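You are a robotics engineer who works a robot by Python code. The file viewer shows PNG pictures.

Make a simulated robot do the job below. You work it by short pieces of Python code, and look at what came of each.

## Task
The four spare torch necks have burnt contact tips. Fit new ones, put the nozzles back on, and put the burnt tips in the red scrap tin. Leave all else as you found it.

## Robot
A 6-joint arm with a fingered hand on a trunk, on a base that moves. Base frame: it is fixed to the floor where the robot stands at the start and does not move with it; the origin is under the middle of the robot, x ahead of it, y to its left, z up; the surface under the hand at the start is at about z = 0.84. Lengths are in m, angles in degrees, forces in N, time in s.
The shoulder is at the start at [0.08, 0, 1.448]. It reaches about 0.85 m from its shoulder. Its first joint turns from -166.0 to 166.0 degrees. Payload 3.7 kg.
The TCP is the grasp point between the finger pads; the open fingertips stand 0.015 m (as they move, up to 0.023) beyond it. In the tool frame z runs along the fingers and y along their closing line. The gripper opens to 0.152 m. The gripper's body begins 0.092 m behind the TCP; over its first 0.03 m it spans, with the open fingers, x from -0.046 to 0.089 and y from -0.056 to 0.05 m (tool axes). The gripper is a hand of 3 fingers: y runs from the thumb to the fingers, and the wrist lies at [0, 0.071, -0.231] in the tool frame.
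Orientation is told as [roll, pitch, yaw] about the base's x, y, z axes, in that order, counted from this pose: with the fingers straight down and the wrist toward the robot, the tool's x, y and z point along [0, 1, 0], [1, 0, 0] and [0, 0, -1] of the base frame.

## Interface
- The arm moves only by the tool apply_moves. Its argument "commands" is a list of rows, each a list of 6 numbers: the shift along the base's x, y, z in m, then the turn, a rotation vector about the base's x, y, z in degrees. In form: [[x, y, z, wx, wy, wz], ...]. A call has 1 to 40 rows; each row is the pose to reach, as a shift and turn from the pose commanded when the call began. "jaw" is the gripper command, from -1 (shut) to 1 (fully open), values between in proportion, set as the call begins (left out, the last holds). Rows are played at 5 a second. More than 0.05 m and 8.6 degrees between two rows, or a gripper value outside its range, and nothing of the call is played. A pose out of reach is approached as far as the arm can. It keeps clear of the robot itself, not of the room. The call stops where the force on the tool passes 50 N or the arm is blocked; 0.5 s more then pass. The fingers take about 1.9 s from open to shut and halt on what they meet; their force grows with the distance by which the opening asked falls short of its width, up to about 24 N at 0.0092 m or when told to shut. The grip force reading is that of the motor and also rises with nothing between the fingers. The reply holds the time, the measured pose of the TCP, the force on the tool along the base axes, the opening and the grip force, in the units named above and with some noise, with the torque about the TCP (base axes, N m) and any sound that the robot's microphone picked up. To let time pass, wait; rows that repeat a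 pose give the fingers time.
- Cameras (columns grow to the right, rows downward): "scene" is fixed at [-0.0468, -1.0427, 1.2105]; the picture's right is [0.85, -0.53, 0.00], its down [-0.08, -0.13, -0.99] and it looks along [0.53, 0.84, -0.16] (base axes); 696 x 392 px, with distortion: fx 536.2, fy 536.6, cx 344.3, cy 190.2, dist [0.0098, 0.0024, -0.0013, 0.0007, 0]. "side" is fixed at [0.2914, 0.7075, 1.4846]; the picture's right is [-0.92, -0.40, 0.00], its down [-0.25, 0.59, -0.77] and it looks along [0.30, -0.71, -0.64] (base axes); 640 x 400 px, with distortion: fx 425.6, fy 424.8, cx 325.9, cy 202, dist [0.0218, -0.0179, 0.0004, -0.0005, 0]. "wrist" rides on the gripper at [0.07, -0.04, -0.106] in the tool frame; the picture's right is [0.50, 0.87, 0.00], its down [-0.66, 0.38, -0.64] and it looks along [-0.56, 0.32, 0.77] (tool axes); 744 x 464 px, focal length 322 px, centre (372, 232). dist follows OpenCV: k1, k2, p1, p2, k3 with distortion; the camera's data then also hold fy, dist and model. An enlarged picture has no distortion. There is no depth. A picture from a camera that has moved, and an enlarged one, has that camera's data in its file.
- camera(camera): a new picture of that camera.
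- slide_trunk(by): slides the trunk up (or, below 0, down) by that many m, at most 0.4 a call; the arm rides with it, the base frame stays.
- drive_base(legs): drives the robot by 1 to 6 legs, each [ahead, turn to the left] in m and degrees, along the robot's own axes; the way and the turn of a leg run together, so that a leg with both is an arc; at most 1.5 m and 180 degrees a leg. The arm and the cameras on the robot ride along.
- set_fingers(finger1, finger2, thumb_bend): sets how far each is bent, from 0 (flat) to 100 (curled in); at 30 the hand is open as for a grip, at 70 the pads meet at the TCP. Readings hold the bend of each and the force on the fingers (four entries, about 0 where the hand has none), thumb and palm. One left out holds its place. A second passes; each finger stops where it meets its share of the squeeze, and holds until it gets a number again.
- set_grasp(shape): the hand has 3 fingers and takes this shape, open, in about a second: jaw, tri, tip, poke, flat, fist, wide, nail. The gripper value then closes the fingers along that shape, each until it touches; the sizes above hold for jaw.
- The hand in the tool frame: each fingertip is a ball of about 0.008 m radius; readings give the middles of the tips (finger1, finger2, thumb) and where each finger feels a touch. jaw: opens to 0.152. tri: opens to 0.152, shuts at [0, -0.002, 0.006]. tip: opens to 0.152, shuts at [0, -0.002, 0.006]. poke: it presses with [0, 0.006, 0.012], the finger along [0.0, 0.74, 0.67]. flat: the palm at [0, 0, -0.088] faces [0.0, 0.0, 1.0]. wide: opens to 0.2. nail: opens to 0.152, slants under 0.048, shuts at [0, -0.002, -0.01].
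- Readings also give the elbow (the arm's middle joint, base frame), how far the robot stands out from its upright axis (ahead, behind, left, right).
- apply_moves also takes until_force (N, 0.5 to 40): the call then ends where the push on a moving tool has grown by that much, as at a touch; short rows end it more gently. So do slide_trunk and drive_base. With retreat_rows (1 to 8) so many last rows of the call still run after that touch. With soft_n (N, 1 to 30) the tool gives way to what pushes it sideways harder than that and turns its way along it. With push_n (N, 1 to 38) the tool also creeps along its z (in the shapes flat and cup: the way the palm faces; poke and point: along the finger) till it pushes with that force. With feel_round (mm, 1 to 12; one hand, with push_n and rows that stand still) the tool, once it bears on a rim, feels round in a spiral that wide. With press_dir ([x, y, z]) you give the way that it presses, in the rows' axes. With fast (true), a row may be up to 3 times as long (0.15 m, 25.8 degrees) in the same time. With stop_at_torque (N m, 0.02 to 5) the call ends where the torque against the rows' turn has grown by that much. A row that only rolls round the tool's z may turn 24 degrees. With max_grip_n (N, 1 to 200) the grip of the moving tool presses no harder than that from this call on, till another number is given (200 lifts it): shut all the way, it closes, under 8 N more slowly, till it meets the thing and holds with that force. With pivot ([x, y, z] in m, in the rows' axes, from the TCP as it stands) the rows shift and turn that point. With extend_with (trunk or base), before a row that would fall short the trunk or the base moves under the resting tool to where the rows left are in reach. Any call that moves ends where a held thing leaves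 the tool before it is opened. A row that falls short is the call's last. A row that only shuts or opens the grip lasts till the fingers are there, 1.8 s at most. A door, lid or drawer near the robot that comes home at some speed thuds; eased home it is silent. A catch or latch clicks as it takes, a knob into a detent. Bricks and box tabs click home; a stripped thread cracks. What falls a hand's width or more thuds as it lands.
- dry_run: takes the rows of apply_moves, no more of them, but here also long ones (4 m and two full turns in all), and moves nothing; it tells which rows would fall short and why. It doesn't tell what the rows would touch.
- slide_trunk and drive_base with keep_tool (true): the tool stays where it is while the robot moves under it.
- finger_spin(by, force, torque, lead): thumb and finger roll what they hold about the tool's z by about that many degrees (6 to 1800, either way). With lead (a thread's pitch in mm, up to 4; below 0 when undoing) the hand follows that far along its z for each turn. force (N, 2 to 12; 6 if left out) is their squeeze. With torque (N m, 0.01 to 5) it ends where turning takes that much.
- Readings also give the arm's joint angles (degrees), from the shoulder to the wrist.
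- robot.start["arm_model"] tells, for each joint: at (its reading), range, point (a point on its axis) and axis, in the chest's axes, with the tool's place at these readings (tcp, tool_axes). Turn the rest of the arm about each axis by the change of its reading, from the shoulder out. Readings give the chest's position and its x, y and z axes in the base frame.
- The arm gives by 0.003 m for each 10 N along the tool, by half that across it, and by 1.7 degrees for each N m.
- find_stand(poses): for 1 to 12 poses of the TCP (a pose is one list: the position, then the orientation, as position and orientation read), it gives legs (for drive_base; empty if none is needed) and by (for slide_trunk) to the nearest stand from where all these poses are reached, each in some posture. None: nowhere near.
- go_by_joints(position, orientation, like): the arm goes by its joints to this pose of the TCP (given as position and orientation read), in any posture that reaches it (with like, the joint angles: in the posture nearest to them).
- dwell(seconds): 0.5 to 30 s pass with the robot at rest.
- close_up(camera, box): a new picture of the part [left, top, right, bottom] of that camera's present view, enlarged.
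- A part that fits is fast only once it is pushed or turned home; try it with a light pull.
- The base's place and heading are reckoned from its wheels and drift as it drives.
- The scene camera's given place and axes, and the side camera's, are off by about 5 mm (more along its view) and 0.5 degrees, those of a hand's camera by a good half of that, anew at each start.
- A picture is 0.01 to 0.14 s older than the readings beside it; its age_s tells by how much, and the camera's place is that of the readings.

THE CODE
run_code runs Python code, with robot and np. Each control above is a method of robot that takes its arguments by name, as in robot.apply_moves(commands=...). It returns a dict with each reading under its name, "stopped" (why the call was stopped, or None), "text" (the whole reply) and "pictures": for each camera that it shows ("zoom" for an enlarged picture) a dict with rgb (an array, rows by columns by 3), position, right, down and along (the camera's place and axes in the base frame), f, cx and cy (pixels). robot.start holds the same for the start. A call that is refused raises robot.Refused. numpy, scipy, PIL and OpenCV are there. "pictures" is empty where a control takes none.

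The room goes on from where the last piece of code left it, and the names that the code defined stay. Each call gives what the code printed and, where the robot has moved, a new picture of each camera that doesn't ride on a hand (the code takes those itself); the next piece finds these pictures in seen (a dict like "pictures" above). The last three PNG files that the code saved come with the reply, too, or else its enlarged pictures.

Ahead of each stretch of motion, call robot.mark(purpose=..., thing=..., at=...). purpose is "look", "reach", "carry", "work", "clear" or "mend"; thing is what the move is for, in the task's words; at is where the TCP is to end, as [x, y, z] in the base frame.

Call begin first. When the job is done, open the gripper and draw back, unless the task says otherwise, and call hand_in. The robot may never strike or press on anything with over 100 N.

Request:
begin()

```text
The code runs in /workdir/runs/start0.
time: 0.0
position: [0.5074, -0.1633, 0.9215]
orientation: [0.0, 0.0, 0.1]
contact_force: [-0.2, 0.4, 0.4]
ft_torque: [-0.01, -0.01, 0.01]
finger_gap: 0.152
finger_force: 0.1
shape: jaw
bend: [30.0, 30.0, 30.0]
finger forces: [0.1, 0.0, 0.0, 0.0, 0.1, 0.0]
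fingertips: [[0.0734, 0.0415, 0.0061], [-0.0729, 0.0419, 0.0061], [-0.0005, -0.0834, 0.0059]]
joint angles: [18.3, 48.1, 0.0, 29.1, -12.9, -115.2, -19.7]
elbow: [0.3457, -0.0873, 1.2461]
trunk travel left (down, up): [-0.808, 0.032]
robot x, y, heading: [-0.0018, -0.0022, 0.0]
stands out: [0.637, 0.268, 0.304, 0.304]
chest position: [-0.0008, -0.0006, 1.4469]
chest axes: [[1.0, 0.0, 0.0], [0.0, 1.0, 0.0001], [0.0, -0.0001, 1.0]]
at 0 s; pictures: scene, side
```

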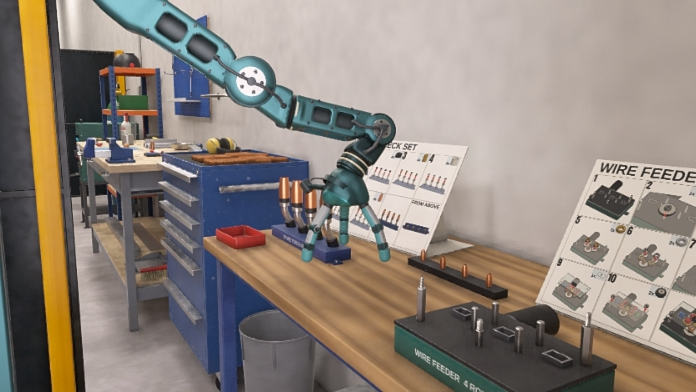

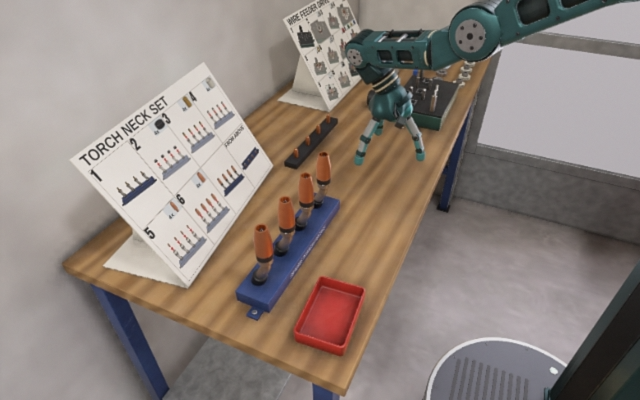

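```python
from PIL import Image
import cv2, os, json
def save(p,name):
    Image.fromarray(p['rgb']).save(name)
print(robot.start.keys())
print(robot.start['arm_model'])
r=robot.close_up(camera='side',box=[60,50,290,300]); save(r['pictures']['zoom'],'a.png')
r=robot.close_up(camera='side',box=[220,130,380,330]); save(r['pictures']['zoom'],'b.png')
r=robot.camera(camera='wrist'); save(r['pictures']['wrist'],'c.png')
print({k:v for k,v in r['pictures']['wrist'].items() if k!='rgb'})
```

```text
dict_keys(['stopped', 'text', 'time', 'position', 'orientation', 'contact_force', 'ft_torque', 'finger_gap', 'finger_force', 'shape', 'bend', 'finger forces', 'fingertips', 'joint angles', 'elbow', 'trunk travel left (down, up)', 'robot x, y, heading', 'stands out', 'chest position', 'chest axes', 'pictures', 'arm_model'])
{'at': [18.25, 48.07, 0.0, 29.1, -12.85, -115.17, -19.72], 'range': [[-164.0, 164.0], [-66.0, 124.0], [0.0, 0.0], [2.0, 147.0], [-164.0, 164.0], [-115.0, 55.0], [-172.0, 172.0]], 'point': [[0.0799, 0.0001, 0.0983], [0.0799, 0.0001, 0.0001], [0.1523, -0.0238, -0.0683], [0.3433, -0.0868, -0.2019], [0.4135, -0.1099, -0.2547], [0.5783, -0.1643, -0.2941], [0.5333, -0.1643, -0.3478]], 'axis': [[0.0, -0.0001, -1.0], [-0.3132, -0.9497, 0.0], [0.0, 0.0, 0.0], [-0.3132, -0.9497, 0.0], [0.926, -0.3054, -0.2219], [-0.2585, -0.9413, 0.2169], [-0.6428, 0.0, -0.766]], 'slides': [False, False, False, False, False, False, False], 'tcp': [0.5076, -0.1643, -0.5247], 'tool_axes': [[0.0, 1.0, -0.0001], [1.0, 0.0, 0.0], [0.0, -0.0001, -1.0]]}
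{'position': array([ 0.4692, -0.0943,  1.0295]), 'right': array([ 8.663e-01,  4.995e-01, -6.000e-04]), 'down': array([ 0.3822, -0.6622,  0.6445]), 'along': array([ 0.3215, -0.5586, -0.7646]), 'f': 322.5, 'cx': 372.0, 'cy': 232.0, 'age_s': 0.041}
at 0 s; pictures: a.png, b.png, c.png
```

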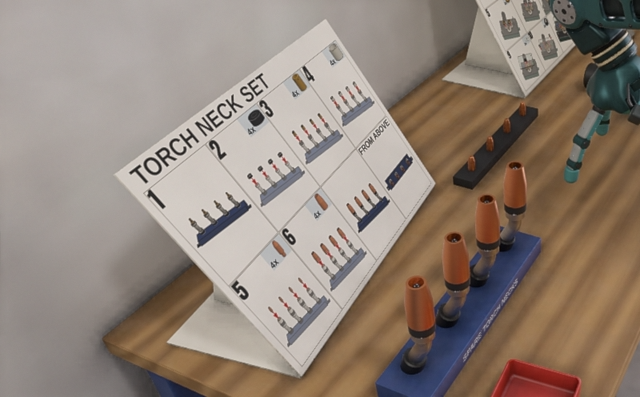

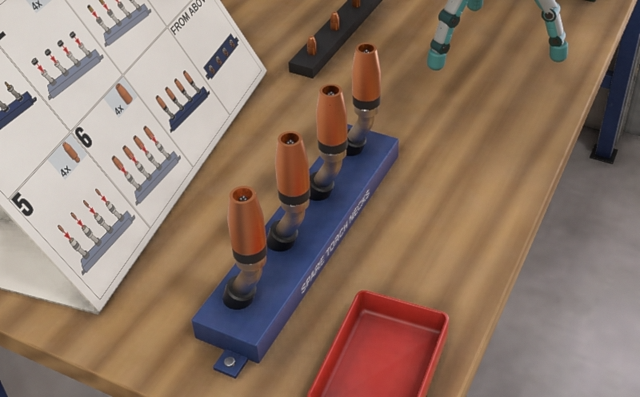

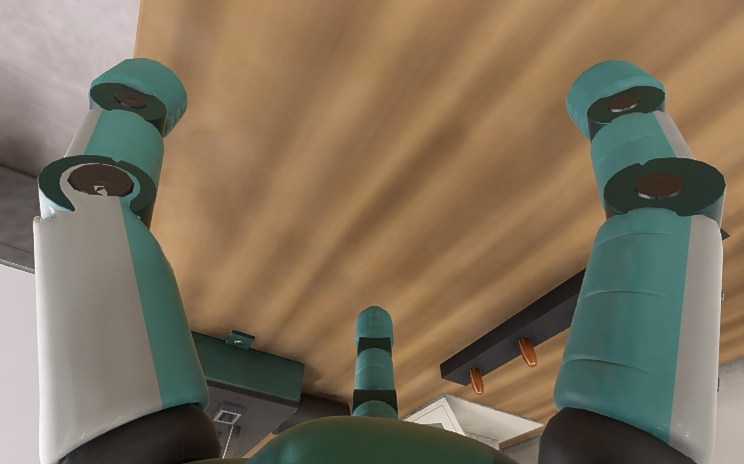

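```python
r=robot.close_up(camera='side',box=[120,70,240,170]); save(r['pictures']['zoom'],'a.png')
r=robot.close_up(camera='side',box=[130,150,270,270]); save(r['pictures']['zoom'],'b.png')
r=robot.close_up(camera='scene',box=[260,160,370,270]); save(r['pictures']['zoom'],'c.png')
print({k:v for k,v in r['pictures']['zoom'].items() if k!='rgb'}, r['pictures']['zoom']['rgb'].shape)
```

```text
{'position': array([-0.0468, -1.0427,  1.2105]), 'right': array([ 0.8465, -0.5323,  0.    ]), 'down': array([-0.084 , -0.1336, -0.9875]), 'along': array([ 0.5257,  0.8359, -0.1579]), 'f': 1899.2, 'cx': 451.7, 'cy': 106.9, 'age_s': 0.022} (390, 696, 3)
at 0 s; pictures: a.png, b.png, c.png
```

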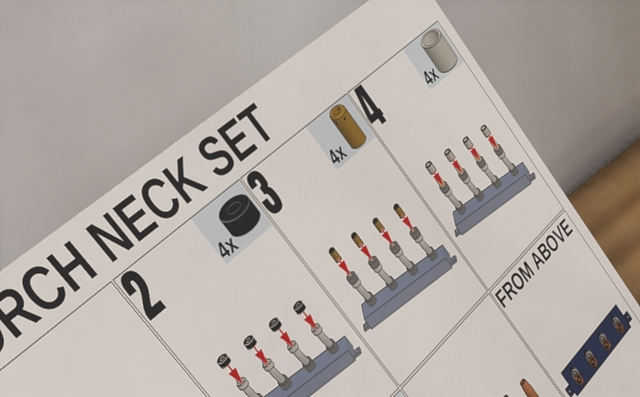

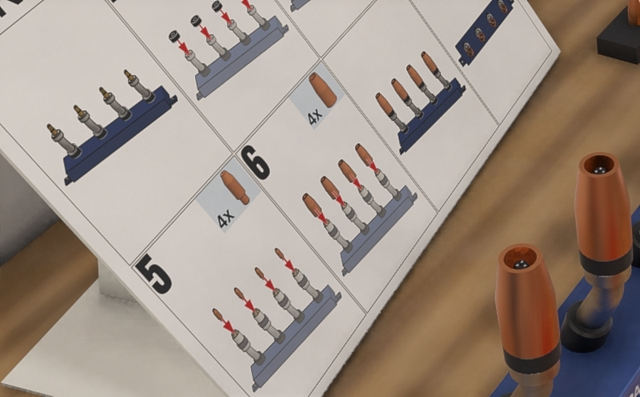

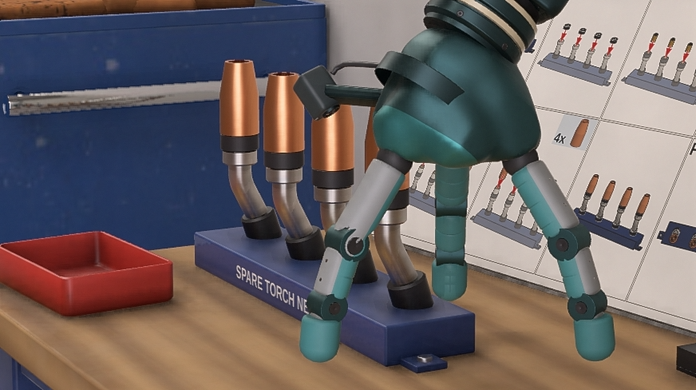

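```python
r=robot.close_up(camera='side',box=[135,205,215,270]); save(r['pictures']['zoom'],'a.png')
r=robot.close_up(camera='side',box=[165,165,245,235]); save(r['pictures']['zoom'],'b.png')
r=robot.close_up(camera='scene',box=[400,235,516,305]); save(r['pictures']['zoom'],'c.png')
```

```text
at 0 s; pictures: a.png, b.png, c.png
```

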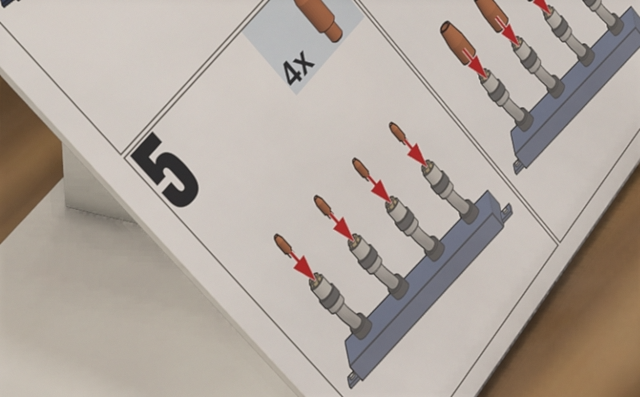

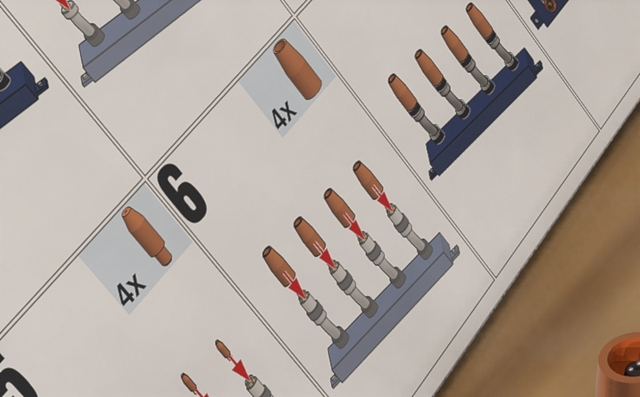

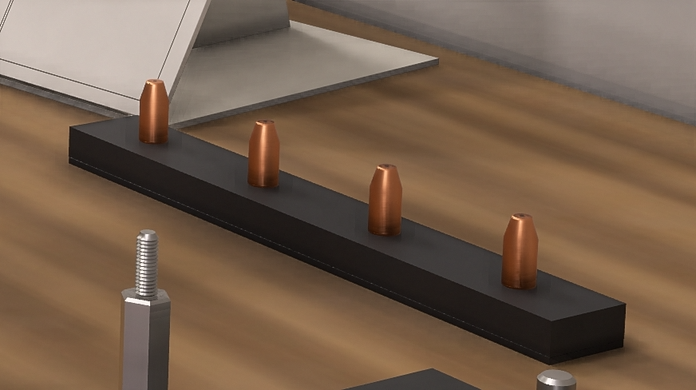

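```python
r=robot.close_up(camera='scene',box=[360,135,476,265]); save(r['pictures']['zoom'],'a.png')
r=robot.close_up(camera='side',box=[270,105,350,175]); save(r['pictures']['zoom'],'b.png')
r=robot.close_up(camera='wrist',box=[430,300,590,420]); save(r['pictures']['zoom'],'c.png')
```

```text
at 0 s; pictures: a.png, b.png, c.png
```

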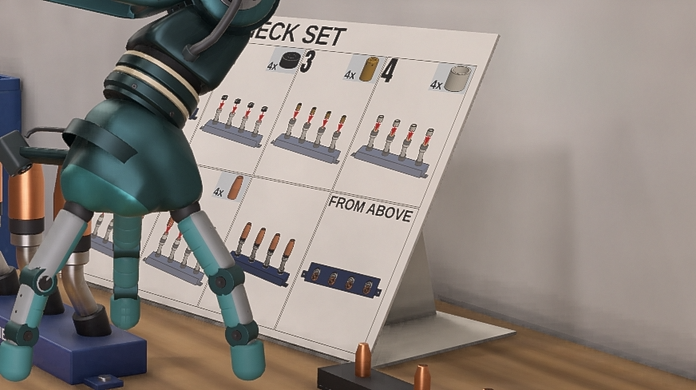

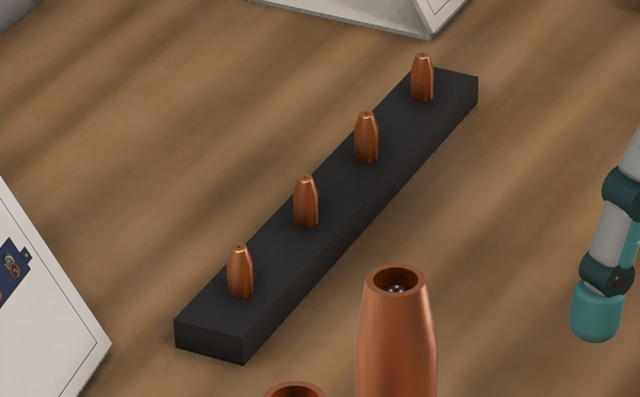

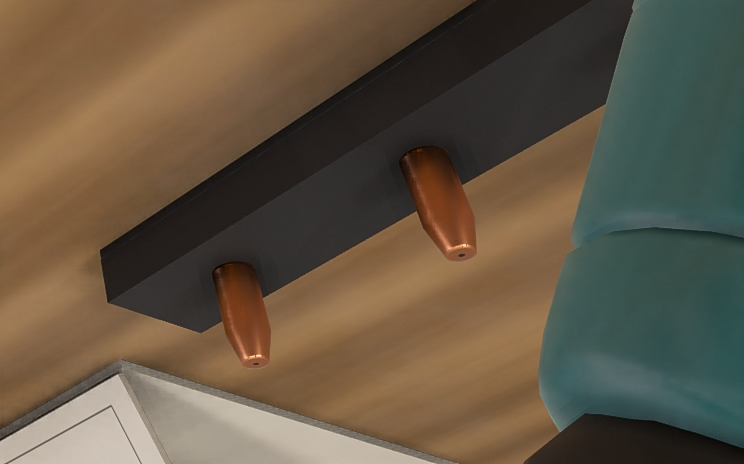

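```python
def zoom(cam,box,name=None):
    p=robot.close_up(camera=cam,box=[float(b) for b in box])['pictures']['zoom']
    if name: save(p,name)
    return p
def ray(p,u,v):
    d=np.array(p['along'])+np.array(p['right'])*(u-p['cx'])/p['f']+np.array(p['down'])*(v-p['cy'])/p.get('fy',p['f'])
    return np.array(p['position']),d/np.linalg.norm(d)
def proj(p,X):
    d=np.array(X)-np.array(p['position']); z=d@np.array(p['along'])
    return np.array([p['cx']+p['f']*(d@np.array(p['right']))/z,p['cy']+p.get('fy',p['f'])*(d@np.array(p['down']))/z])
def tri(rays):
    A=np.zeros((3,3));b=np.zeros(3)
    for o,d in rays:
        M=np.eye(3)-np.outer(d,d);A+=M;b+=M@o
    X=np.linalg.solve(A,b)
    return X,[float(np.linalg.norm(np.cross(X-o,d))) for o,d in rays]
def onz(p,u,v,z):
    o,d=ray(p,u,v); return o+d*(z-o[2])/d[2]
np.set_printoptions(precision=4,suppress=True,linewidth=150)
zs1=zoom('scene',[255,170,371,235],'a.png')
zd1=zoom('side',[230,145,370,232],'b.png')
zd2=zoom('side',[215,215,355,325],'c.png')
for z in (zs1,zd1,zd2): print(z['f'],z['cx'],z['cy'],z['rgb'].shape)
```

```text
3210.7 535.5 120.9 (390, 696, 3)
1938.2 437.5 259.7 (397, 640, 3)
1535.0 467.0 -47.0 (397, 640, 3)
at 0 s; pictures: a.png, b.png, c.png
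```

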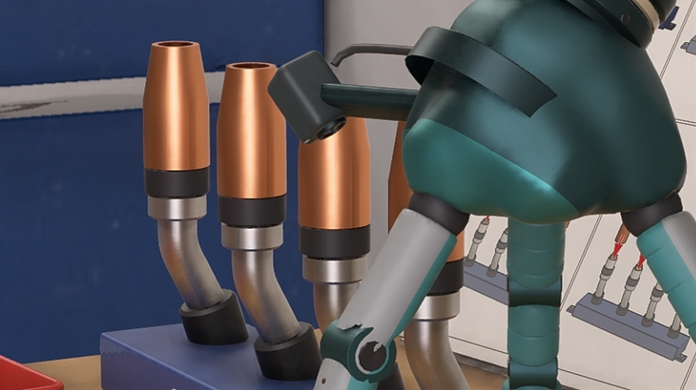

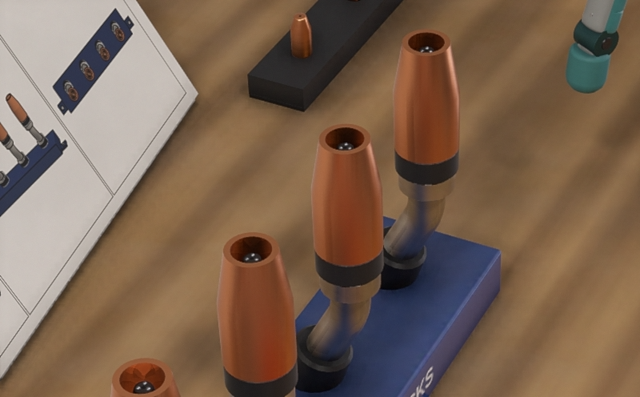

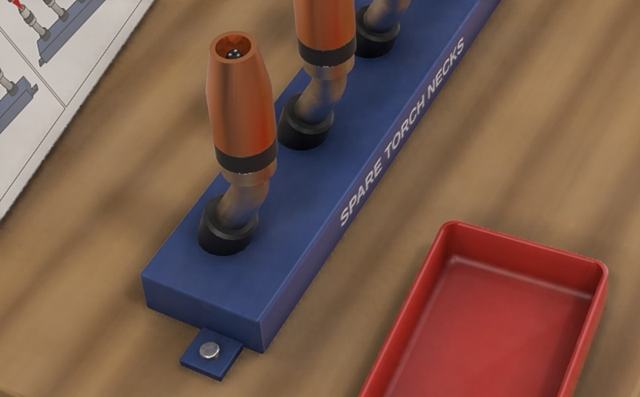

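```python
A,e=tri([ray(zs1,175.5,44),ray(zd2,233.5,46)]);print('A',A,e)
B,e=tri([ray(zs1,250.5,66),ray(zd1,251,248)]);print('B',B,e)
zt=(A[2]+B[2])/2
for n,(u,v) in dict(A=(140,377),B=(251,248),C=(344,137),D=(426,42)).items(): print(n,onz(zd1,u,v,zt))
zs2=zoom('scene',[400,235,516,305]); zd3=zoom('side',[270,105,350,175]); zw=zoom('wrist',[430,300,590,420])
S=[(153.5,81),(264,122),(386,166),(521,216)]; Dd=[(239,246),(305.5,177),(366,113),(422.5,55)]
for s,d in zip(S,Dd): print(tri([ray(zs2,*s),ray(zd3,*d)]))
print(tri([ray(zs2,*S[3]),ray(zd3,*Dd[3]),ray(zw,256,363)]),tri([ray(zs2,*S[2]),ray(zd3,*Dd[2]),ray(zw,461,255)]))
print(tri([ray(zs2,*S[3]),ray(zw,256,363)]),tri([ray(zd3,*Dd[3]),ray(zw,256,363)]))
# strip corner
print('strip',tri([ray(zs2,69,126),ray(zd3,244,337)]),tri([ray(zs2,69,162),ray(zd3,244,365)]))
# nozzle bottom
for v in (44,168,197,218): 
    o,d=ray(zs1,176,v); t=np.linalg.norm((A-o)[:2])/np.linalg.norm(d[:2]); print(v,o+d*t, t)
zs3=zoom('scene',[200,205,316,270],'a.png'); zd4=zoom('side',[270,265,400,365],'b.png')
```

```text
A [0.5902 0.2828 1.0115] [0.0016080859474251737, 0.001608085947425161]
B [0.588  0.2028 1.0114] [0.0011920775057551963, 0.001192077505755169]
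A [0.5893 0.2844 1.0114]
B [0.5867 0.204  1.0114]
C [0.585  0.1241 1.0114]
D [0.5824 0.045  1.0114]
(array([ 0.7387, -0.1316,  0.883 ]), [0.00011916138258892726, 0.00011916138258889381])
(array([ 0.7369, -0.1998,  0.8827]), [0.0001812254840992888, 0.00018122548409937612])
(array([ 0.7353, -0.2677,  0.8827]), [0.00023908466292107698, 0.00023908466292095758])
(array([ 0.7335, -0.3357,  0.8823]), [0.00017080631697202674, 0.0001708063169721279])
(array([ 0.7343, -0.3347,  0.8827]), [0.0008417331739889888, 0.0010227799708652054, 0.001407349964792237]) (array([ 0.736 , -0.2666,  0.8831]), [0.0009125289489058078, 0.001061001020899282, 0.0013811461731579613])
(array([ 0.7353, -0.3343,  0.8823]), [0.0008710798872287615, 0.0008710798872288983]) (array([ 0.7314, -0.3305,  0.8855]), [2.614797970904563e-06, 2.614797970804715e-06])
strip (array([ 0.7212, -0.0986,  0.8582]), [0.00027379696470637146, 0.0002737969647063292]) (array([ 0.7219, -0.0984,  0.8425]), [0.00020676490160846772, 0.00020676490160845547])
44 [0.5914 0.2822 1.0126] 1.4838793206619871
168 [0.5905 0.2826 0.9548] 1.4926841404429192
197 [0.5903 0.2827 0.9412] 1.4950764068065243
218 [0.5902 0.2828 0.9313] 1.496888190026414
at 0 s; pictures: a.png, b.png
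```

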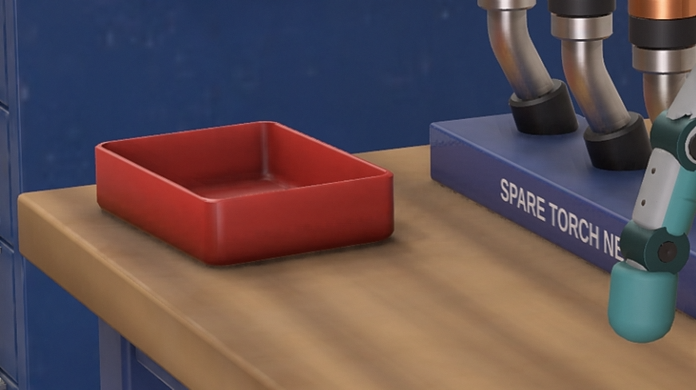

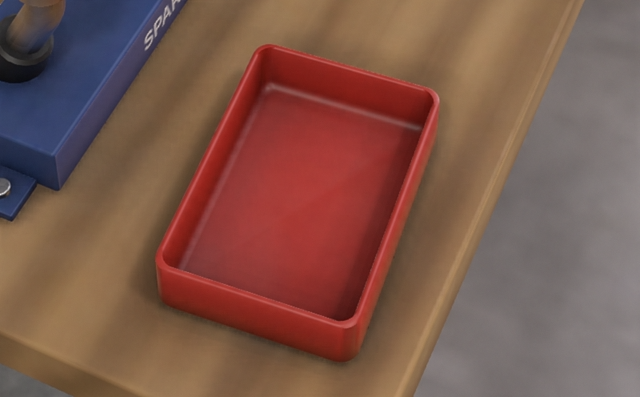

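```python
zz=zoom('scene',[540,155,696,260],'a.png'); zz=zoom('scene',[530,240,696,370],'b.png'); zz=zoom('side',[175,180,215,215],'c.png')
for s,d in [((97,146),(352,323)),((212,200),(436,93)),((391,173),(262,47)),((271,122),(159,262))]:
    print(tri([ray(zs3,*s),ray(zd4,*d)]))
```

```text
(array([0.416 , 0.3503, 0.8741]), [0.0007625515648093544, 0.0007625515648094816])
(array([0.4238, 0.2269, 0.8743]), [0.0009092286183088618, 0.0009092286183088762])
(array([0.508 , 0.2326, 0.8735]), [0.00130454213509665, 0.001304542135096192])
(array([0.5009, 0.355 , 0.8736]), [0.0016355375243881326, 0.0016355375243881129])
at 0 s; pictures: a.png, b.png, c.png
```

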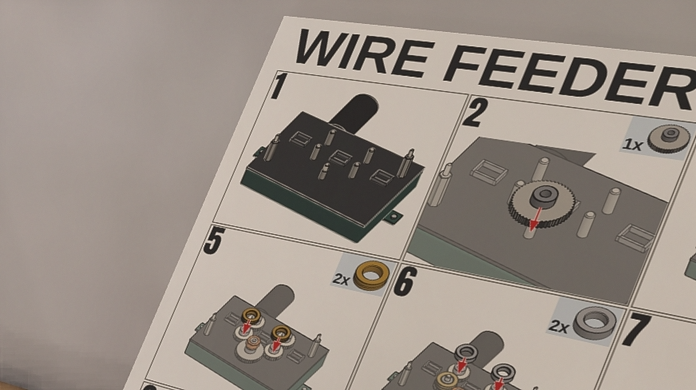

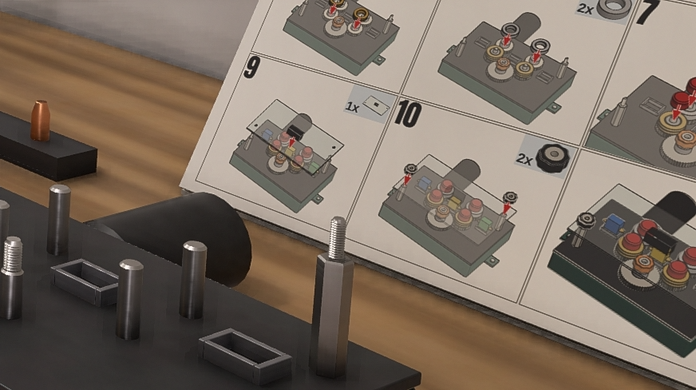

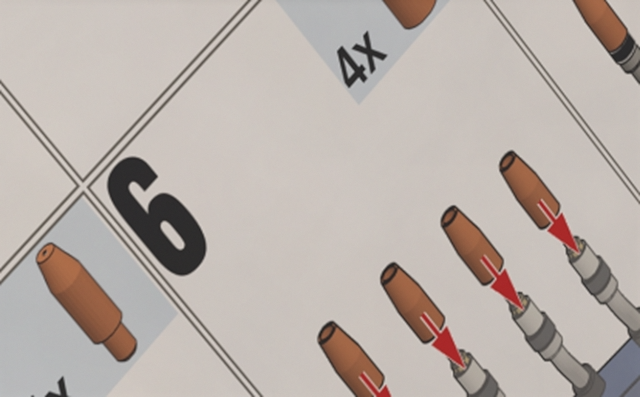

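```python
from scipy.spatial.transform import Rotation as Rot
from scipy.optimize import least_squares
am=robot.start['arm_model']
q0=np.array(am['at']);PTS=np.array(am['point']);AX=np.array(am['axis']);RNG=np.array(am['range'])
R0=np.array([[0,1,0],[1,0,0],[0,0,-1.]]).T
def fk(q,chest=(0,0,1.4469),pts=False):
    R=np.eye(3);t=np.zeros(3);P=[]
    for i in range(7):
        P.append(R@PTS[i]+t+chest)
        if i==2: continue
        Ri=Rot.from_rotvec(AX[i]/np.linalg.norm(AX[i])*np.radians(q[i]-q0[i])).as_matrix()
        t=t+R@(PTS[i]-Ri@PTS[i]);R=R@Ri
    p=R@np.array(am['tcp'])+t+chest;Rt=R@np.array(am['tool_axes']).T
    return (p,Rt,np.array(P)) if pts else (p,Rt)
def Rof(o): return Rot.from_euler('xyz',o,degrees=True).as_matrix()@R0
idx=[0,1,3,4,5,6]
def ik(p,o,seed,chest=(0,0,1.4469)):
    Rt=Rof(o)
    def f(x):
        q=np.zeros(7);q[idx]=x;pp,R=fk(q,np.array(chest))
        return np.r_[pp-p,0.2*Rot.from_matrix(R@Rt.T).as_rotvec()]
    x0=np.clip(np.array(seed)[idx],RNG[idx,0]+.01,RNG[idx,1]-.01)
    s=least_squares(f,x0,bounds=(RNG[idx,0],RNG[idx,1]))
    q=np.zeros(7);q[idx]=s.x
    return q,np.linalg.norm(s.fun)
pts={'D':(0.583,0.045,1.0),'A':(0.59,0.283,1.0),'Aup':(0.59,0.283,1.08),'tin':(0.46,0.29,0.89),'t1':(0.739,-0.131,0.87),'t4':(0.734,-0.335,0.87),'park':(0.5,0.1,0.88)}
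for cz in (1.447,1.35,1.25):
  for yaw in (-90,-60,-30,0,30,60,90):
    print(cz,yaw,end=': ')
    for n,p in pts.items():
        q,e=ik(np.array(p),[0,0,yaw],q0,(0,0,cz)); print(n,'%.3f(%d,%d)'%(e,q[5],q[3]),end=' ')
    print()
```

```text
1.447 -90: D 0.037(-83,2) A 0.000(-75,38) Aup 0.000(-89,54) tin 0.000(-71,65) t1 0.116(-62,13) t4 0.168(-63,13) park 0.000(-87,68) 
1.447 -60: D 0.000(-113,47) A 0.013(-82,13) Aup 0.000(-95,24) tin 0.000(-86,50) t1 0.132(-73,13) t4 0.180(-72,13) park 0.000(-101,55) 
1.447 -30: D 0.001(-114,20) A 0.034(-95,13) Aup 0.019(-104,13) tin 0.000(-92,23) t1 0.142(-79,13) t4 0.185(-75,13) park 0.000(-109,40) 
1.447 0: D 0.005(-114,12) A 0.048(-104,13) Aup 0.034(-113,13) tin 0.013(-97,13) t1 0.143(-80,13) t4 0.182(-73,13) park 0.000(-110,26) 
1.447 30: D 0.002(-113,13) A 0.052(-107,13) Aup 0.039(-114,9) tin 0.020(-101,13) t1 0.136(-75,13) t4 0.170(-65,13) park 0.000(-110,27) 
1.447 60: D 0.003(-114,37) A 0.047(-103,13) Aup 0.033(-113,13) tin 0.018(-100,13) t1 0.121(-65,13) t4 0.154(-53,13) park 0.000(-109,42) 
1.447 90: D 0.000(-106,59) A 0.033(-94,13) Aup 0.018(-103,13) tin 0.007(-93,13) t1 0.103(-51,13) t4 0.137(-38,13) park 0.000(-100,57) 
1.35 -90: D 0.000(-114,77) A 0.000(-91,56) Aup 0.000(-100,62) tin 0.000(-88,84) t1 0.085(-72,13) t4 0.137(-72,13) park 0.000(-103,88) 
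1.35 -60: D 0.035(-114,19) A 0.000(-99,30) Aup 0.000(-109,41) tin 0.000(-103,73) t1 0.103(-84,13) t4 0.151(-82,13) park 0.015(-114,76) 
1.35 -30: D 0.020(-114,2) A 0.017(-106,13) Aup 0.011(-113,13) tin 0.006(-114,57) t1 0.113(-91,13) t4 0.156(-85,13) park 0.042(-114,18) 
1.35 0: D 0.034(-114,2) A 0.032(-114,12) Aup 0.030(-114,2) tin 0.014(-105,2) t1 0.115(-92,13) t4 0.152(-83,13) park 0.031(-112,2) 
1.35 30: D 0.025(-114,2) A 0.038(-114,7) Aup 0.044(-114,2) tin 0.006(-109,2) t1 0.106(-86,13) t4 0.140(-74,13) park 0.032(-111,2) 
1.35 60: D 0.027(-111,2) A 0.031(-114,12) Aup 0.029(-114,2) tin 0.009(-108,2) t1 0.090(-76,13) t4 0.121(-62,13) park 0.043(-114,21) 
1.35 90: D 0.018(-114,69) A 0.016(-105,13) Aup 0.009(-112,13) tin 0.017(-114,35) t1 0.069(-61,13) t4 0.102(-46,13) park 0.009(-114,78) 
1.25 -90: D 0.040(-114,80) A 0.000(-102,62) Aup 0.000(-108,61) tin 0.000(-103,96) t1 0.064(-83,13) t4 0.116(-82,13) park 0.103(-96,2) 
1.25 -60: D 0.043(-114,2) A 0.000(-111,41) Aup 0.003(-114,36) tin 0.005(-114,86) t1 0.083(-95,13) t4 0.131(-92,13) park 0.081(-109,2) 
1.25 -30: D 0.066(-114,2) A 0.010(-114,12) Aup 0.014(-114,2) tin 0.052(-114,17) t1 0.094(-103,13) t4 0.137(-96,13) park 0.068(-114,2) 
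1.25 0: D 0.091(-114,2) A 0.034(-114,2) Aup 0.061(-114,2) tin 0.037(-114,2) t1 0.096(-104,13) t4 0.133(-93,13) park 0.077(-114,2) 
1.25 30: D 0.078(-114,2) A 0.051(-114,2) Aup 0.082(-114,2) tin 0.048(-114,2) t1 0.087(-98,13) t4 0.119(-84,13) park 0.076(-114,2) 
1.25 60: D 0.045(-114,2) A 0.032(-114,2) Aup 0.058(-114,2) tin 0.043(-114,2) t1 0.069(-86,13) t4 0.099(-71,13) park 0.068(-114,2) 
1.25 90: D 0.058(-114,22) A 0.009(-114,13) Aup 0.012(-114,3) tin 0.041(-113,2) t1 0.047(-72,13) t4 0.078(-56,13) park 0.083(-108,2)
at 0 s; pictures: none, as the robot has not moved
```

```python
def marg(q): 
    return min(np.min(q[idx]-RNG[idx,0]),np.min(RNG[idx,1]-q[idx]))
seeds=[np.array([0,30,0,60,a,b,c]) for a,b,c in [(0,-40,140),(0,-40,-140),(60,-60,100),(-60,-60,-100),(60,-60,-100),(-60,-60,100),(140,30,0),(-140,30,0)]]
def ikall(p,o,chest):
    out=[]
    for s in seeds:
        q,e=ik(np.array(p),o,s,chest)
        if e<1e-3 and not any(np.abs(q-x).max()<2 for x in out): out.append(q)
    return out
for cz in (1.447,1.33):
  for yaw in (-150,-120,120,150,180):
    print(cz,yaw)
    for n,p in pts.items():
        print('   ',n,[list(np.round(q[idx]).astype(int).tolist()) for q in ikall(p,[0,0,yaw],(0,0,cz))])
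```

```text
1.447 -150
    D [[-1, 27, 86, 18, -77, 153]]
    A []
    Aup []
    tin [[-39, 19, 75, -7, -55, -169]]
    t1 []
    t4 []
    park [[-10, 11, 85, 15, -58, 157]]
1.447 -120
    D [[2, 32, 78, 35, -88, 124]]
    A [[-25, 43, 56, 24, -67, 142]]
    Aup [[-25, 46, 68, 22, -80, 148]]
    tin [[-34, 20, 74, 20, -58, 149]]
    t1 []
    t4 []
    park [[-6, 15, 79, 33, -71, 121]]
1.447 120
    D [[-13, 34, 74, -38, -93, -114]]
    A []
    Aup [[-36, 64, 29, -40, -96, -87]]
    tin [[-46, 39, 41, -38, -92, -71]]
    t1 []
    t4 []
    park [[-23, 21, 70, -40, -86, -96]]
1.447 150
    D [[-10, 28, 84, -25, -81, -143]]
    A [[-35, 51, 40, -37, -75, -110]]
    Aup [[-35, 52, 56, -36, -89, -120]]
    tin [[-46, 29, 59, -39, -79, -100]]
    t1 []
    t4 []
    park [[-21, 15, 80, -32, -70, -125]]
1.447 180
    D []
    A [[-33, 43, 56, -22, -66, -144]]
    Aup [[-33, 46, 68, -21, -80, -150]]
    tin [[-43, 22, 70, -29, -64, -131]]
    t1 []
    t4 []
    park [[-16, 11, 85, -12, -58, -161]]
1.33 -150
    D [[-1, 36, 98, 18, -97, 160]]
    A []
    Aup []
    tin [[-39, 22, 96, -6, -79, -172]]
    t1 []
    t4 []
    park [[-10, 15, 105, 13, -82, 163]]
1.33 -120
    D [[2, 40, 90, 36, -105, 135]]
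    A [[-25, 49, 71, 22, -86, 150]]
    Aup [[-25, 56, 75, 22, -96, 154]]
    tin [[-34, 23, 95, 17, -81, 157]]
    t1 []
    t4 []
    park [[-6, 18, 100, 31, -92, 134]]
1.33 120
    D [[-13, 41, 87, -40, -109, -127]]
    A [[-36, 64, 37, -41, -102, -93]]
    Aup [[-36, 69, 44, -43, -111, -101]]
    tin [[-46, 37, 71, -42, -113, -90]]
    t1 []
    t4 []
    park [[-23, 23, 92, -41, -105, -112]]
1.33 150
    D [[-10, 37, 96, -25, -99, -151]]
    A [[-35, 54, 60, -36, -94, -124]]
    Aup [[-35, 60, 64, -37, -102, -130]]
    tin [[-46, 30, 83, -39, -99, -115]]
    t1 []
    t4 []
    park [[-21, 18, 101, -30, -91, -137]]
1.33 180
    D []
    A [[-33, 48, 72, -20, -85, -152]]
    Aup [[-33, 56, 75, -20, -95, -156]]
    tin [[-43, 25, 92, -26, -86, -142]]
    t1 []
    t4 []
    park [[-16, 15, 106, -10, -82, -166]]
at 0 s; pictures: none, as the robot has not moved
```

```python
sd=robot.camera(camera='side')['pictures']['side']; sc=robot.camera(camera='scene')['pictures']['scene']
zz=zoom('side',[300,100,640,400],'a.png'); z2=zoom('scene',[0,180,400,392],'b.png')
for uv in [(346,388),(400,262),(450,155),(497,55),(65,265)]: print(uv,onz(sd,*uv,0.842))
for uv in [(443,210)]: print(uv,onz(sd,*uv,0.0))
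for z in (0.2,0.3): print([onz(sd,*uv,z) for uv in [(428,395),(440,360),(480,338),(530,345),(565,365)]])
for yaw in (-120,120,150):
    poses=[list(p)+[0,0,yaw] for p in pts.values()]
    try:
        r=robot.find_stand(poses=poses); print(yaw,r['text'])
    except Exception as e: print(e)
```

```text
(346, 388) [0.391  0.3976 0.842 ]
(400, 262) [0.3856 0.1099 0.842 ]
(450, 155) [ 0.3671 -0.326   0.842 ]
(497, 55) [ 0.3312 -1.1465  0.842 ]
(65, 265) [1.0015 0.384  0.842 ]
(443, 210) [ 0.3995 -1.1273  0.    ]
[array([0.2524, 0.0093, 0.2   ]), array([ 0.2426, -0.1213,  0.2   ]), array([ 0.1339, -0.2568,  0.2   ]), array([-0.0244, -0.2959,  0.2   ]), array([-0.1324, -0.2638,  0.2   ])]
[array([0.2554, 0.0636, 0.3   ]), array([ 0.2464, -0.0568,  0.3   ]), array([ 0.1462, -0.1817,  0.3   ]), array([ 0.0002, -0.2178,  0.3   ]), array([-0.0994, -0.1882,  0.3   ])]
-120 legs: [[0.0, -36.9], [0.375, 0.0], [0.0, 36.9]]
by: 0.0
120 legs: None
by: None
150 legs: [[0.0, -45.0], [0.2121, 0.0], [0.0, 60.0]]
by: -0.1
at 0 s; pictures: scene, side, a.png, b.png
```

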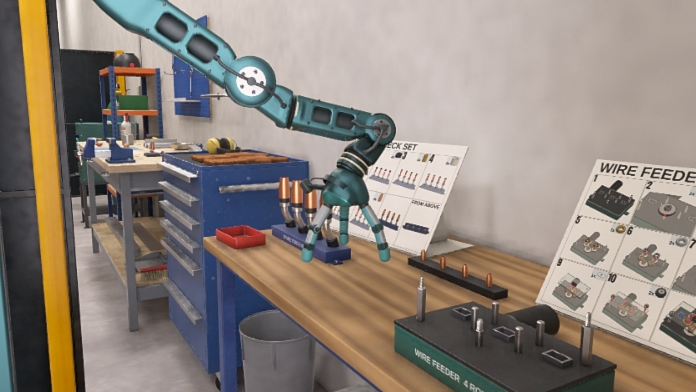

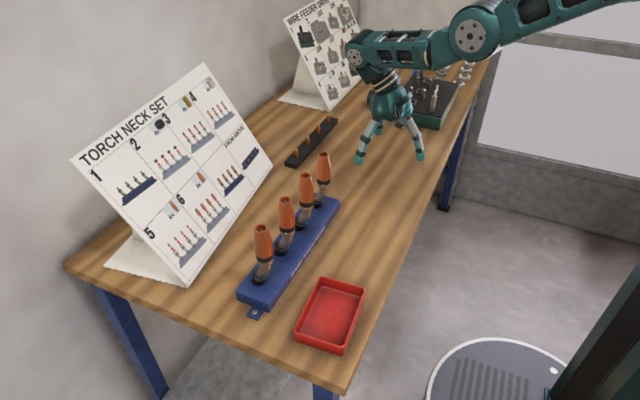

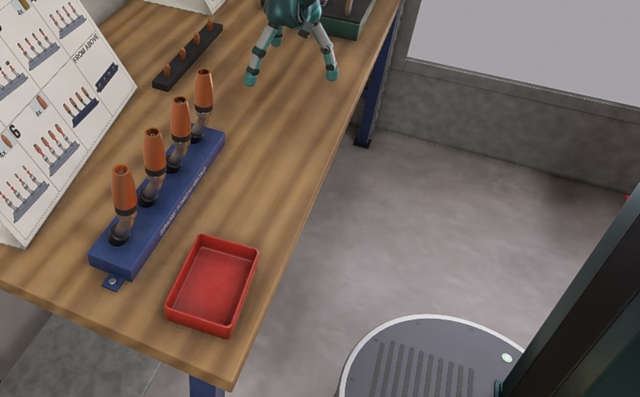

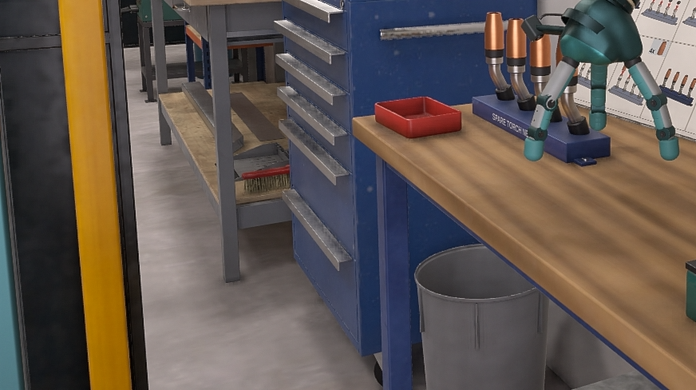

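```python
print('bin',[onz(sc,277,325,z) for z in (0.3,0.4,0.5)])
pts={'D':(0.583,0.045,0.99),'Dup':(0.583,0.045,1.07),'A':(0.59,0.283,0.99),'Aup':(0.59,0.283,1.07),'tin':(0.46,0.29,0.89),'t1':(0.739,-0.131,0.87),'t4':(0.734,-0.335,0.87),'t4up':(0.734,-0.335,0.93),'park':(0.5,0.1,0.88)}
def yawrange(p,chest,sgn):
    ok=[];seed=np.array([0,30,0,70,-30*sgn,-80,-120*sgn])
    for yaw in range(60,240,10):
        q,e=ik(np.array(p),[0,0,sgn*yaw],seed,chest)
        if e<1e-3 and q[5]>-112 and q[3]>18 and abs(q[6])<168: ok.append(sgn*yaw)
    return (ok[0],ok[-1],len(ok)) if ok else None
for bx in (0.15,0.2):
  for cz in (1.447,1.39,1.33):
    for sgn in (1,-1):
      print(bx,cz,{n:yawrange(p,(bx,0,cz),sgn) for n,p in pts.items()})
```

```text
bin [array([0.8466, 0.9066, 0.3   ]), array([0.7485, 0.6925, 0.4   ]), array([0.6504, 0.4784, 0.5   ])]
0.15 1.447 {'D': (110, 170, 7), 'Dup': (140, 170, 4), 'A': (130, 200, 8), 'Aup': (150, 200, 6), 'tin': (130, 220, 10), 't1': (110, 150, 5), 't4': None, 't4up': None, 'park': (100, 190, 10)}
0.15 1.447 {'D': (-100, -160, 7), 'Dup': (-130, -150, 3), 'A': (-60, -130, 8), 'Aup': (-70, -120, 6), 'tin': (-60, -110, 6), 't1': (-140, -180, 5), 't4': None, 't4up': None, 'park': (-60, -150, 10)}
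0.15 1.39 {'D': (130, 170, 5), 'Dup': None, 'A': (140, 200, 7), 'Aup': (170, 200, 4), 'tin': (150, 220, 8), 't1': (80, 150, 8), 't4': None, 't4up': (100, 130, 4), 'park': (120, 190, 8)}
0.15 1.39 {'D': (-120, -150, 4), 'Dup': None, 'A': (-70, -120, 6), 'Aup': (-90, -120, 4), 'tin': (-60, -110, 6), 't1': (-110, -180, 8), 't4': None, 't4up': (-170, -200, 4), 'park': (-80, -150, 8)}
0.15 1.33 {'D': None, 'Dup': None, 'A': (160, 200, 5), 'Aup': None, 'tin': (160, 210, 6), 't1': (60, 150, 10), 't4': (100, 130, 4), 't4up': (80, 130, 6), 'park': (140, 180, 5)}
0.15 1.33 {'D': None, 'Dup': None, 'A': (-90, -120, 4), 'Aup': None, 'tin': (-60, -110, 6), 't1': (-80, -180, 11), 't4': (-170, -200, 4), 't4up': (-150, -200, 6), 'park': (-100, -140, 5)}
0.2 1.447 {'D': (120, 170, 6), 'Dup': (150, 170, 3), 'A': (140, 210, 8), 'Aup': (160, 200, 5), 'tin': (140, 220, 9), 't1': (70, 150, 9), 't4': (130, 130, 1), 't4up': (90, 130, 5), 'park': (110, 190, 9)}
0.2 1.447 {'D': (-100, -160, 7), 'Dup': (-140, -150, 2), 'A': (-60, -120, 7), 'Aup': (-80, -120, 5), 'tin': (-60, -110, 6), 't1': (-100, -180, 9), 't4': (-200, -210, 2), 't4up': (-160, -200, 5), 'park': (-60, -140, 9)}
0.2 1.39 {'D': (140, 170, 4), 'Dup': None, 'A': (160, 200, 5), 'Aup': (190, 200, 2), 'tin': (160, 220, 7), 't1': (60, 150, 10), 't4': (90, 130, 5), 't4up': (60, 130, 8), 'park': (130, 190, 7)}
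0.2 1.39 {'D': (-120, -150, 4), 'Dup': None, 'A': (-70, -120, 6), 'Aup': (-100, -110, 2), 'tin': (-60, -110, 6), 't1': (-60, -180, 13), 't4': (-160, -200, 5), 't4up': (-140, -200, 7), 'park': (-80, -140, 7)}
0.2 1.33 {'D': None, 'Dup': None, 'A': (180, 200, 3), 'Aup': None, 'tin': (170, 220, 6), 't1': (70, 150, 9), 't4': (60, 130, 8), 't4up': (60, 130, 8), 'park': (140, 190, 6)}
0.2 1.33 {'D': None, 'Dup': None, 'A': (-90, -120, 4), 'Aup': None, 'tin': (-60, -100, 5), 't1': (-100, -180, 9), 't4': (-140, -200, 7), 't4up': (-120, -200, 9), 'park': (-100, -140, 5)}
at 0 s; pictures: none, as the robot has not moved
```

```python
# planar 2-link model
S0=PTS[1];E0=PTS[3];W0=PTS[5]
def pl(P): d=P-S0; return np.array([np.hypot(d[0],d[1]),d[2]])
e0=pl(E0);w0=pl(W0);L1=np.linalg.norm(e0);L2=np.linalg.norm(w0-e0)
a1_0=np.arctan2(e0[1],e0[0]);a2_0=np.arctan2(*(w0-e0)[::-1]);f0=np.arctan2(AX[4][2],np.hypot(*AX[4][:2]))
print(L1,L2,np.degrees([a1_0,a2_0,f0]))
Wt=np.array(am['tool_axes'])@(W0-np.array(am['tcp'])); a7t=np.array(am['tool_axes'])@AX[6]
def quick(p,yaw,sh):
    c,s=np.cos(np.radians(yaw)),np.sin(np.radians(yaw))
    R=np.array([[c,-s,0],[s,c,0],[0,0,1]])@R0
    W=np.array(p)+R@Wt-np.array(sh); r=np.hypot(W[0],W[1]); d=np.hypot(r,W[2]); az=np.arctan2(W[1],W[0])
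    if d>L1+L2: return None
    b=np.arctan2(W[2],r)
    a1=b-np.arccos((L1**2+d**2-L2**2)/(2*L1*d)); a2=b+np.arccos((L2**2+d**2-L1**2)/(2*L2*d))
    q4=q0[3]+np.degrees((a2-a1)-(a2_0-a1_0)); f=a2+f0-a2_0
    F=np.array([np.cos(f)*np.cos(az),np.cos(f)*np.sin(az),np.sin(f)]); a7=R@a7t
    q6=-np.degrees(np.arccos(F@a7))
    n=np.cross(F,a7); n/=np.linalg.norm(n)
    zt=R[:,2]-a7*(a7@R[:,2]); zt/=np.linalg.norm(zt)
    m=np.cross(n,a7)
    q7=np.degrees(np.arctan2(zt@n,zt@m))
    return q4,q6,q7
print(quick((0.583,0.045,1.0),150,(0.08,0,1.447)),quick((0.583,0.045,1.0),-150,(0.08,0,1.447)),quick(robot.start['position'],0,(0.08,0,1.447)))
```

```text
0.3431255892526816 0.264068342593984 [-36.0652 -20.4355 -12.8208]
(np.float64(83.80171940227544), np.float64(-80.62257459826913), np.float64(37.357620324731634)) (np.float64(85.93229349382094), np.float64(-77.51155822289775), np.float64(-26.914047793689587)) (np.float64(29.378660017600158), np.float64(-115.25898301359143), np.float64(160.37257081716956))
at 0 s; pictures: none, as the robot has not moved
```

```python
def margin(p,yaw,sh):
    r=quick(p,yaw,sh)
    if r is None: return -99
    return min((r[0]-15)/2,r[1]+115,abs(r[2])-8,140-r[0])
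Y=np.arange(60,300,5)
groups={'D':['D','Dup'],'A':['A','Aup'],'tin':['tin'],'t1':['t1'],'t4':['t4','t4up'],'park':['park']}
res=[]
for sx in np.arange(0.16,0.33,0.02):
  for sy in np.arange(-0.24,0.01,0.02):
    for sz in (1.475,1.447,1.42,1.39,1.36):
      o={}
      for g,ns in groups.items():
        az=np.degrees(np.arctan2(pts[ns[0]][1]-sy,pts[ns[0]][0]-sx))
        ys=[y for y in Y if y<az+175]
        m=[min(margin(pts[n],y,(sx,sy,sz)) for n in ns) for y in ys]; k=int(np.argmax(m)); o[g]=(round(m[k]),int(ys[k]))
      res.append((min(v[0] for v in o.values()),round(sx,2),round(sy,2),sz,o))
res.sort(key=lambda r:-r[0])
for r in res[:25]: print(r[0],float(r[1]),float(r[2]),r[3],r[4])
```

```text
18 0.26 -0.18 1.475 {'D': (18, 185), 'A': (20, 205), 'tin': (20, 230), 't1': (22, 165), 't4': (19, 140), 'park': (37, 195)}
17 0.28 -0.2 1.475 {'D': (17, 190), 'A': (19, 210), 'tin': (17, 230), 't1': (25, 165), 't4': (23, 140), 'park': (37, 200)}
16 0.26 -0.2 1.475 {'D': (18, 185), 'A': (16, 210), 'tin': (16, 230), 't1': (22, 170), 't4': (20, 140), 'park': (36, 200)}
16 0.26 -0.16 1.475 {'D': (16, 180), 'A': (23, 200), 'tin': (23, 225), 't1': (23, 165), 't4': (17, 140), 'park': (39, 190)}
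16 0.26 -0.14 1.475 {'D': (16, 180), 'A': (26, 195), 'tin': (26, 220), 't1': (23, 160), 't4': (16, 140), 'park': (40, 190)}
16 0.28 -0.18 1.475 {'D': (16, 185), 'A': (22, 205), 'tin': (22, 230), 't1': (26, 165), 't4': (22, 135), 'park': (38, 195)}
16 0.28 -0.16 1.475 {'D': (16, 185), 'A': (25, 200), 'tin': (25, 225), 't1': (26, 160), 't4': (21, 135), 'park': (40, 195)}
16 0.3 -0.2 1.475 {'D': (16, 190), 'A': (21, 210), 'tin': (19, 235), 't1': (28, 165), 't4': (26, 135), 'park': (38, 200)}
16 0.32 -0.22 1.475 {'D': (16, 195), 'A': (20, 215), 'tin': (16, 240), 't1': (30, 165), 't4': (29, 135), 'park': (37, 205)}
15 0.22 -0.18 1.447 {'D': (15, 180), 'A': (18, 205), 'tin': (20, 220), 't1': (19, 165), 't4': (15, 145), 'park': (38, 190)}
15 0.24 -0.2 1.447 {'D': (15, 185), 'A': (17, 210), 'tin': (19, 225), 't1': (22, 165), 't4': (20, 140), 'park': (37, 190)}
15 0.24 -0.18 1.475 {'D': (18, 180), 'A': (18, 210), 'tin': (18, 225), 't1': (19, 170), 't4': (15, 145), 'park': (36, 195)}
15 0.26 -0.22 1.447 {'D': (15, 190), 'A': (16, 215), 'tin': (16, 230), 't1': (25, 165), 't4': (25, 140), 'park': (37, 195)}
15 0.3 -0.18 1.475 {'D': (15, 190), 'A': (24, 205), 'tin': (23, 230), 't1': (28, 160), 't4': (25, 135), 'park': (40, 200)}
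15 0.32 -0.2 1.475 {'D': (15, 190), 'A': (23, 210), 'tin': (20, 235), 't1': (30, 160), 't4': (28, 130), 'park': (39, 205)}
14 0.22 -0.16 1.447 {'D': (15, 180), 'A': (21, 200), 'tin': (24, 220), 't1': (19, 165), 't4': (14, 145), 'park': (39, 185)}
14 0.24 -0.2 1.475 {'D': (19, 185), 'A': (14, 215), 'tin': (14, 230), 't1': (18, 170), 't4': (16, 145), 'park': (34, 195)}
14 0.24 -0.18 1.447 {'D': (14, 185), 'A': (21, 205), 'tin': (22, 220), 't1': (23, 165), 't4': (19, 140), 'park': (39, 190)}
14 0.26 -0.2 1.447 {'D': (14, 190), 'A': (19, 210), 'tin': (20, 225), 't1': (26, 165), 't4': (24, 135), 'park': (39, 195)}
14 0.26 -0.12 1.475 {'D': (15, 175), 'A': (28, 190), 'tin': (28, 215), 't1': (23, 160), 't4': (14, 140), 'park': (41, 185)}
14 0.28 -0.14 1.475 {'D': (14, 180), 'A': (28, 195), 'tin': (27, 220), 't1': (26, 160), 't4': (20, 135), 'park': (41, 190)}
14 0.3 -0.22 1.475 {'D': (17, 195), 'A': (18, 215), 'tin': (14, 240), 't1': (27, 165), 't4': (27, 135), 'park': (37, 205)}
13 0.2 -0.2 1.42 {'D': (14, 185), 'A': (13, 210), 'tin': (18, 220), 't1': (19, 170), 't4': (16, 145), 'park': (37, 185)}
13 0.22 -0.2 1.447 {'D': (16, 185), 'A': (13, 210), 'tin': (17, 225), 't1': (19, 170), 't4': (16, 145), 'park': (36, 190)}
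13 0.24 -0.16 1.475 {'D': (18, 180), 'A': (21, 205), 'tin': (22, 225), 't1': (19, 165), 't4': (13, 145), 'park': (37, 190)}
at 0 s; pictures: none, as the robot has not moved
```

```python
for i in range(4):
    r=robot.camera(camera='wrist'); print({k:v for k,v in r.items() if k not in('pictures','text')}, r['pictures']['wrist']['position'])
qh,e=ik(np.array([0.583,0.045,1.06]),[0,0,165],np.array([-10,30,0,80,-15,-85,-160])); print(qh,e)
for t in np.linspace(0,1,11):
    q=q0+(qh-q0)*t; p,R=fk(q)
    tips=np.array([p+R@np.array(x) for x in [[0.073,0.042,0.006],[-0.073,0.042,0.006],[0,-0.084,0.006]]])
    print(round(t,1),p,Rot.from_matrix(R@R0.T).as_euler('xyz',degrees=True).round(),tips[:,2].min().round(3))
```

```text
{'stopped': None, 'taken': ''} [ 0.4692 -0.0943  1.0295]
{'stopped': None, 'taken': ''} [ 0.4692 -0.0943  1.0295]
{'stopped': None, 'taken': ''} [ 0.4692 -0.0943  1.0295]
{'stopped': None, 'taken': ''} [ 0.4692 -0.0943  1.0295]
[  -8.2783   30.5882    0.       93.937   -14.7361  -87.0095 -160.9784] 3.4120657507767395e-15
0.0 [ 0.5076 -0.1643  0.9222] [-0.  0.  0.] 0.916
0.1 [ 0.541  -0.1308  0.9284] [ 5. -7. 14.] 0.912
0.2 [ 0.5656 -0.0959  0.9393] [  8. -15.  30.] 0.912
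0.3 [ 0.5812 -0.062   0.9529] [  7. -21.  46.] 0.918
0.4 [ 0.5887 -0.0311  0.9676] [  4. -25.  64.] 0.927
0.5 [ 0.5901 -0.0049  0.9822] [ -0. -26.  83.] 0.939
0.6 [0.5876 0.0155 0.9962] [ -4. -25. 102.] 0.955
0.7 [0.5838 0.0298 1.0099] [ -7. -21. 119.] 0.975
0.8 [0.5809 0.0387 1.0242] [ -8. -15. 136.] 0.997
0.9 [0.5805 0.0432 1.0403] [ -5.  -7. 151.] 1.024
1.0 [0.583 0.045 1.06 ] [ -0.  -0. 165.] 1.054
at 0 s; pictures: none, as the robot has not moved
```

```python
st={'p':np.array([0.5074,-0.1637,0.9218]),'R':Rof([0,0,0]),'last':robot.start}
def brief(r):
    ks=['time','position','orientation','contact_force','ft_torque','finger_gap','finger_force','finger forces','fingertips','joint angles']
    print('stopped:',r['stopped']); print('  '+'; '.join('%s %s'%(k,np.array(r[k]).tolist()) for k in ks if k in r))
def rows_of(poses):
    return [list(map(float,np.r_[p-st['p'],np.degrees(Rot.from_matrix(R@st['R'].T).as_rotvec())])) for p,R in poses]
def chk(poses):
    pp,RR=st['p'],st['R'];m=[0,0]
    for p,R in poses:
        m[0]=max(m[0],np.linalg.norm(p-pp)); m[1]=max(m[1],np.degrees(Rot.from_matrix(R@RR.T).magnitude())); pp,RR=p,R
    return m
def sync(r):
    st['p']=np.array(r['position'],float); st['R']=Rof(r['orientation'])
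def play(poses,show=True,**kw):
    r=robot.apply_moves(commands=rows_of(poses),**kw); st['last']=r
    if r['stopped'] or any(k in kw for k in('push_n','soft_n')): sync(r)
    else: st['p'],st['R']=np.array(poses[-1][0],float),poses[-1][1]
    if show: print(r['text'])
    return r
def bez(P,t):
    P=[np.array(x,float) for x in P]
    while len(P)>1: P=[a+(b-a)*t for a,b in zip(P[:-1],P[1:])]
    return P[0]
N=24; poses=[]; q=q0.copy()
for i in range(1,N+1):
    u=i/N; t=0.75*u+0.25*(3*u*u-2*u**3)
    p=bez([st['p'],(0.51,-0.16,1.08),(0.56,-0.06,1.10),(0.583,0.045,1.06)],t)
    qw=q0+(qh-q0)*t
    def f(x):
        qq=qw.copy();qq[[0,1,3]]=x;return fk(qq)[0]-p
    q=qw.copy(); q[[0,1,3]]=least_squares(f,qw[[0,1,3]]).x
    R=fk(q)[1] if i<N else Rof([0,0,165]); poses.append((p,R))
    if i%3==0: print(p,q.round(),Rot.from_matrix(R@R0.T).as_euler('xyz',degrees=True).round())
print(chk(poses))
print(robot.dry_run(commands=rows_of(poses))['text'])
```

```text
[ 0.5097 -0.1595  0.967 ] [  20.   61.    0.   10.  -13. -112.  -34.] [11.  2. 10.]
[ 0.5156 -0.1474  1.009 ] [  21.   68.    0.    0.  -13. -109.  -52.] [21. -3. 23.]
[ 0.5252 -0.1265  1.0426] [  20.   73.    0.   -3.  -14. -105.  -71.] [ 28. -12.  38.]
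[ 0.5375 -0.0973  1.0652] [  17.   16.    0.  115.  -14. -101.  -90.] [-33. -24.  85.]
[ 0.5511 -0.0623  1.0762] [  12.   19.    0.  113.  -14.  -97. -110.] [-30. -13. 106.]
[ 0.5641 -0.0245  1.077 ] [   5.   23.    0.  109.  -14.  -93. -129.] [-22.  -4. 127.]
[0.575  0.0124 1.0705] [  -2.   27.    0.  102.  -15.  -90. -146.] [-11.   0. 147.]
[0.583 0.045 1.06 ] [  -8.   31.    0.   94.  -15.  -87. -161.] [  0.   0. 165.]
[np.float64(0.01522040604122778), np.float64(59.16179198830758)]
would fall short: row 11, 12, 13, 14, 15, 16, 17, 18, 19, 20, 21, 22, 23, 24 (row 11: joint 3 at its end (1 is at the shoulder); short by 0.013 m and 62.0 degrees; another posture of the arm reaches the last pose; with extend_with the robot looks for a place from which the rows are in reach)
fingertips at the last pose, as now bent (base frame): [[0.524, -0.015, 1.055], [0.562, 0.126, 1.055], [0.664, 0.023, 1.055]]
at 0 s; pictures: scene, side
```

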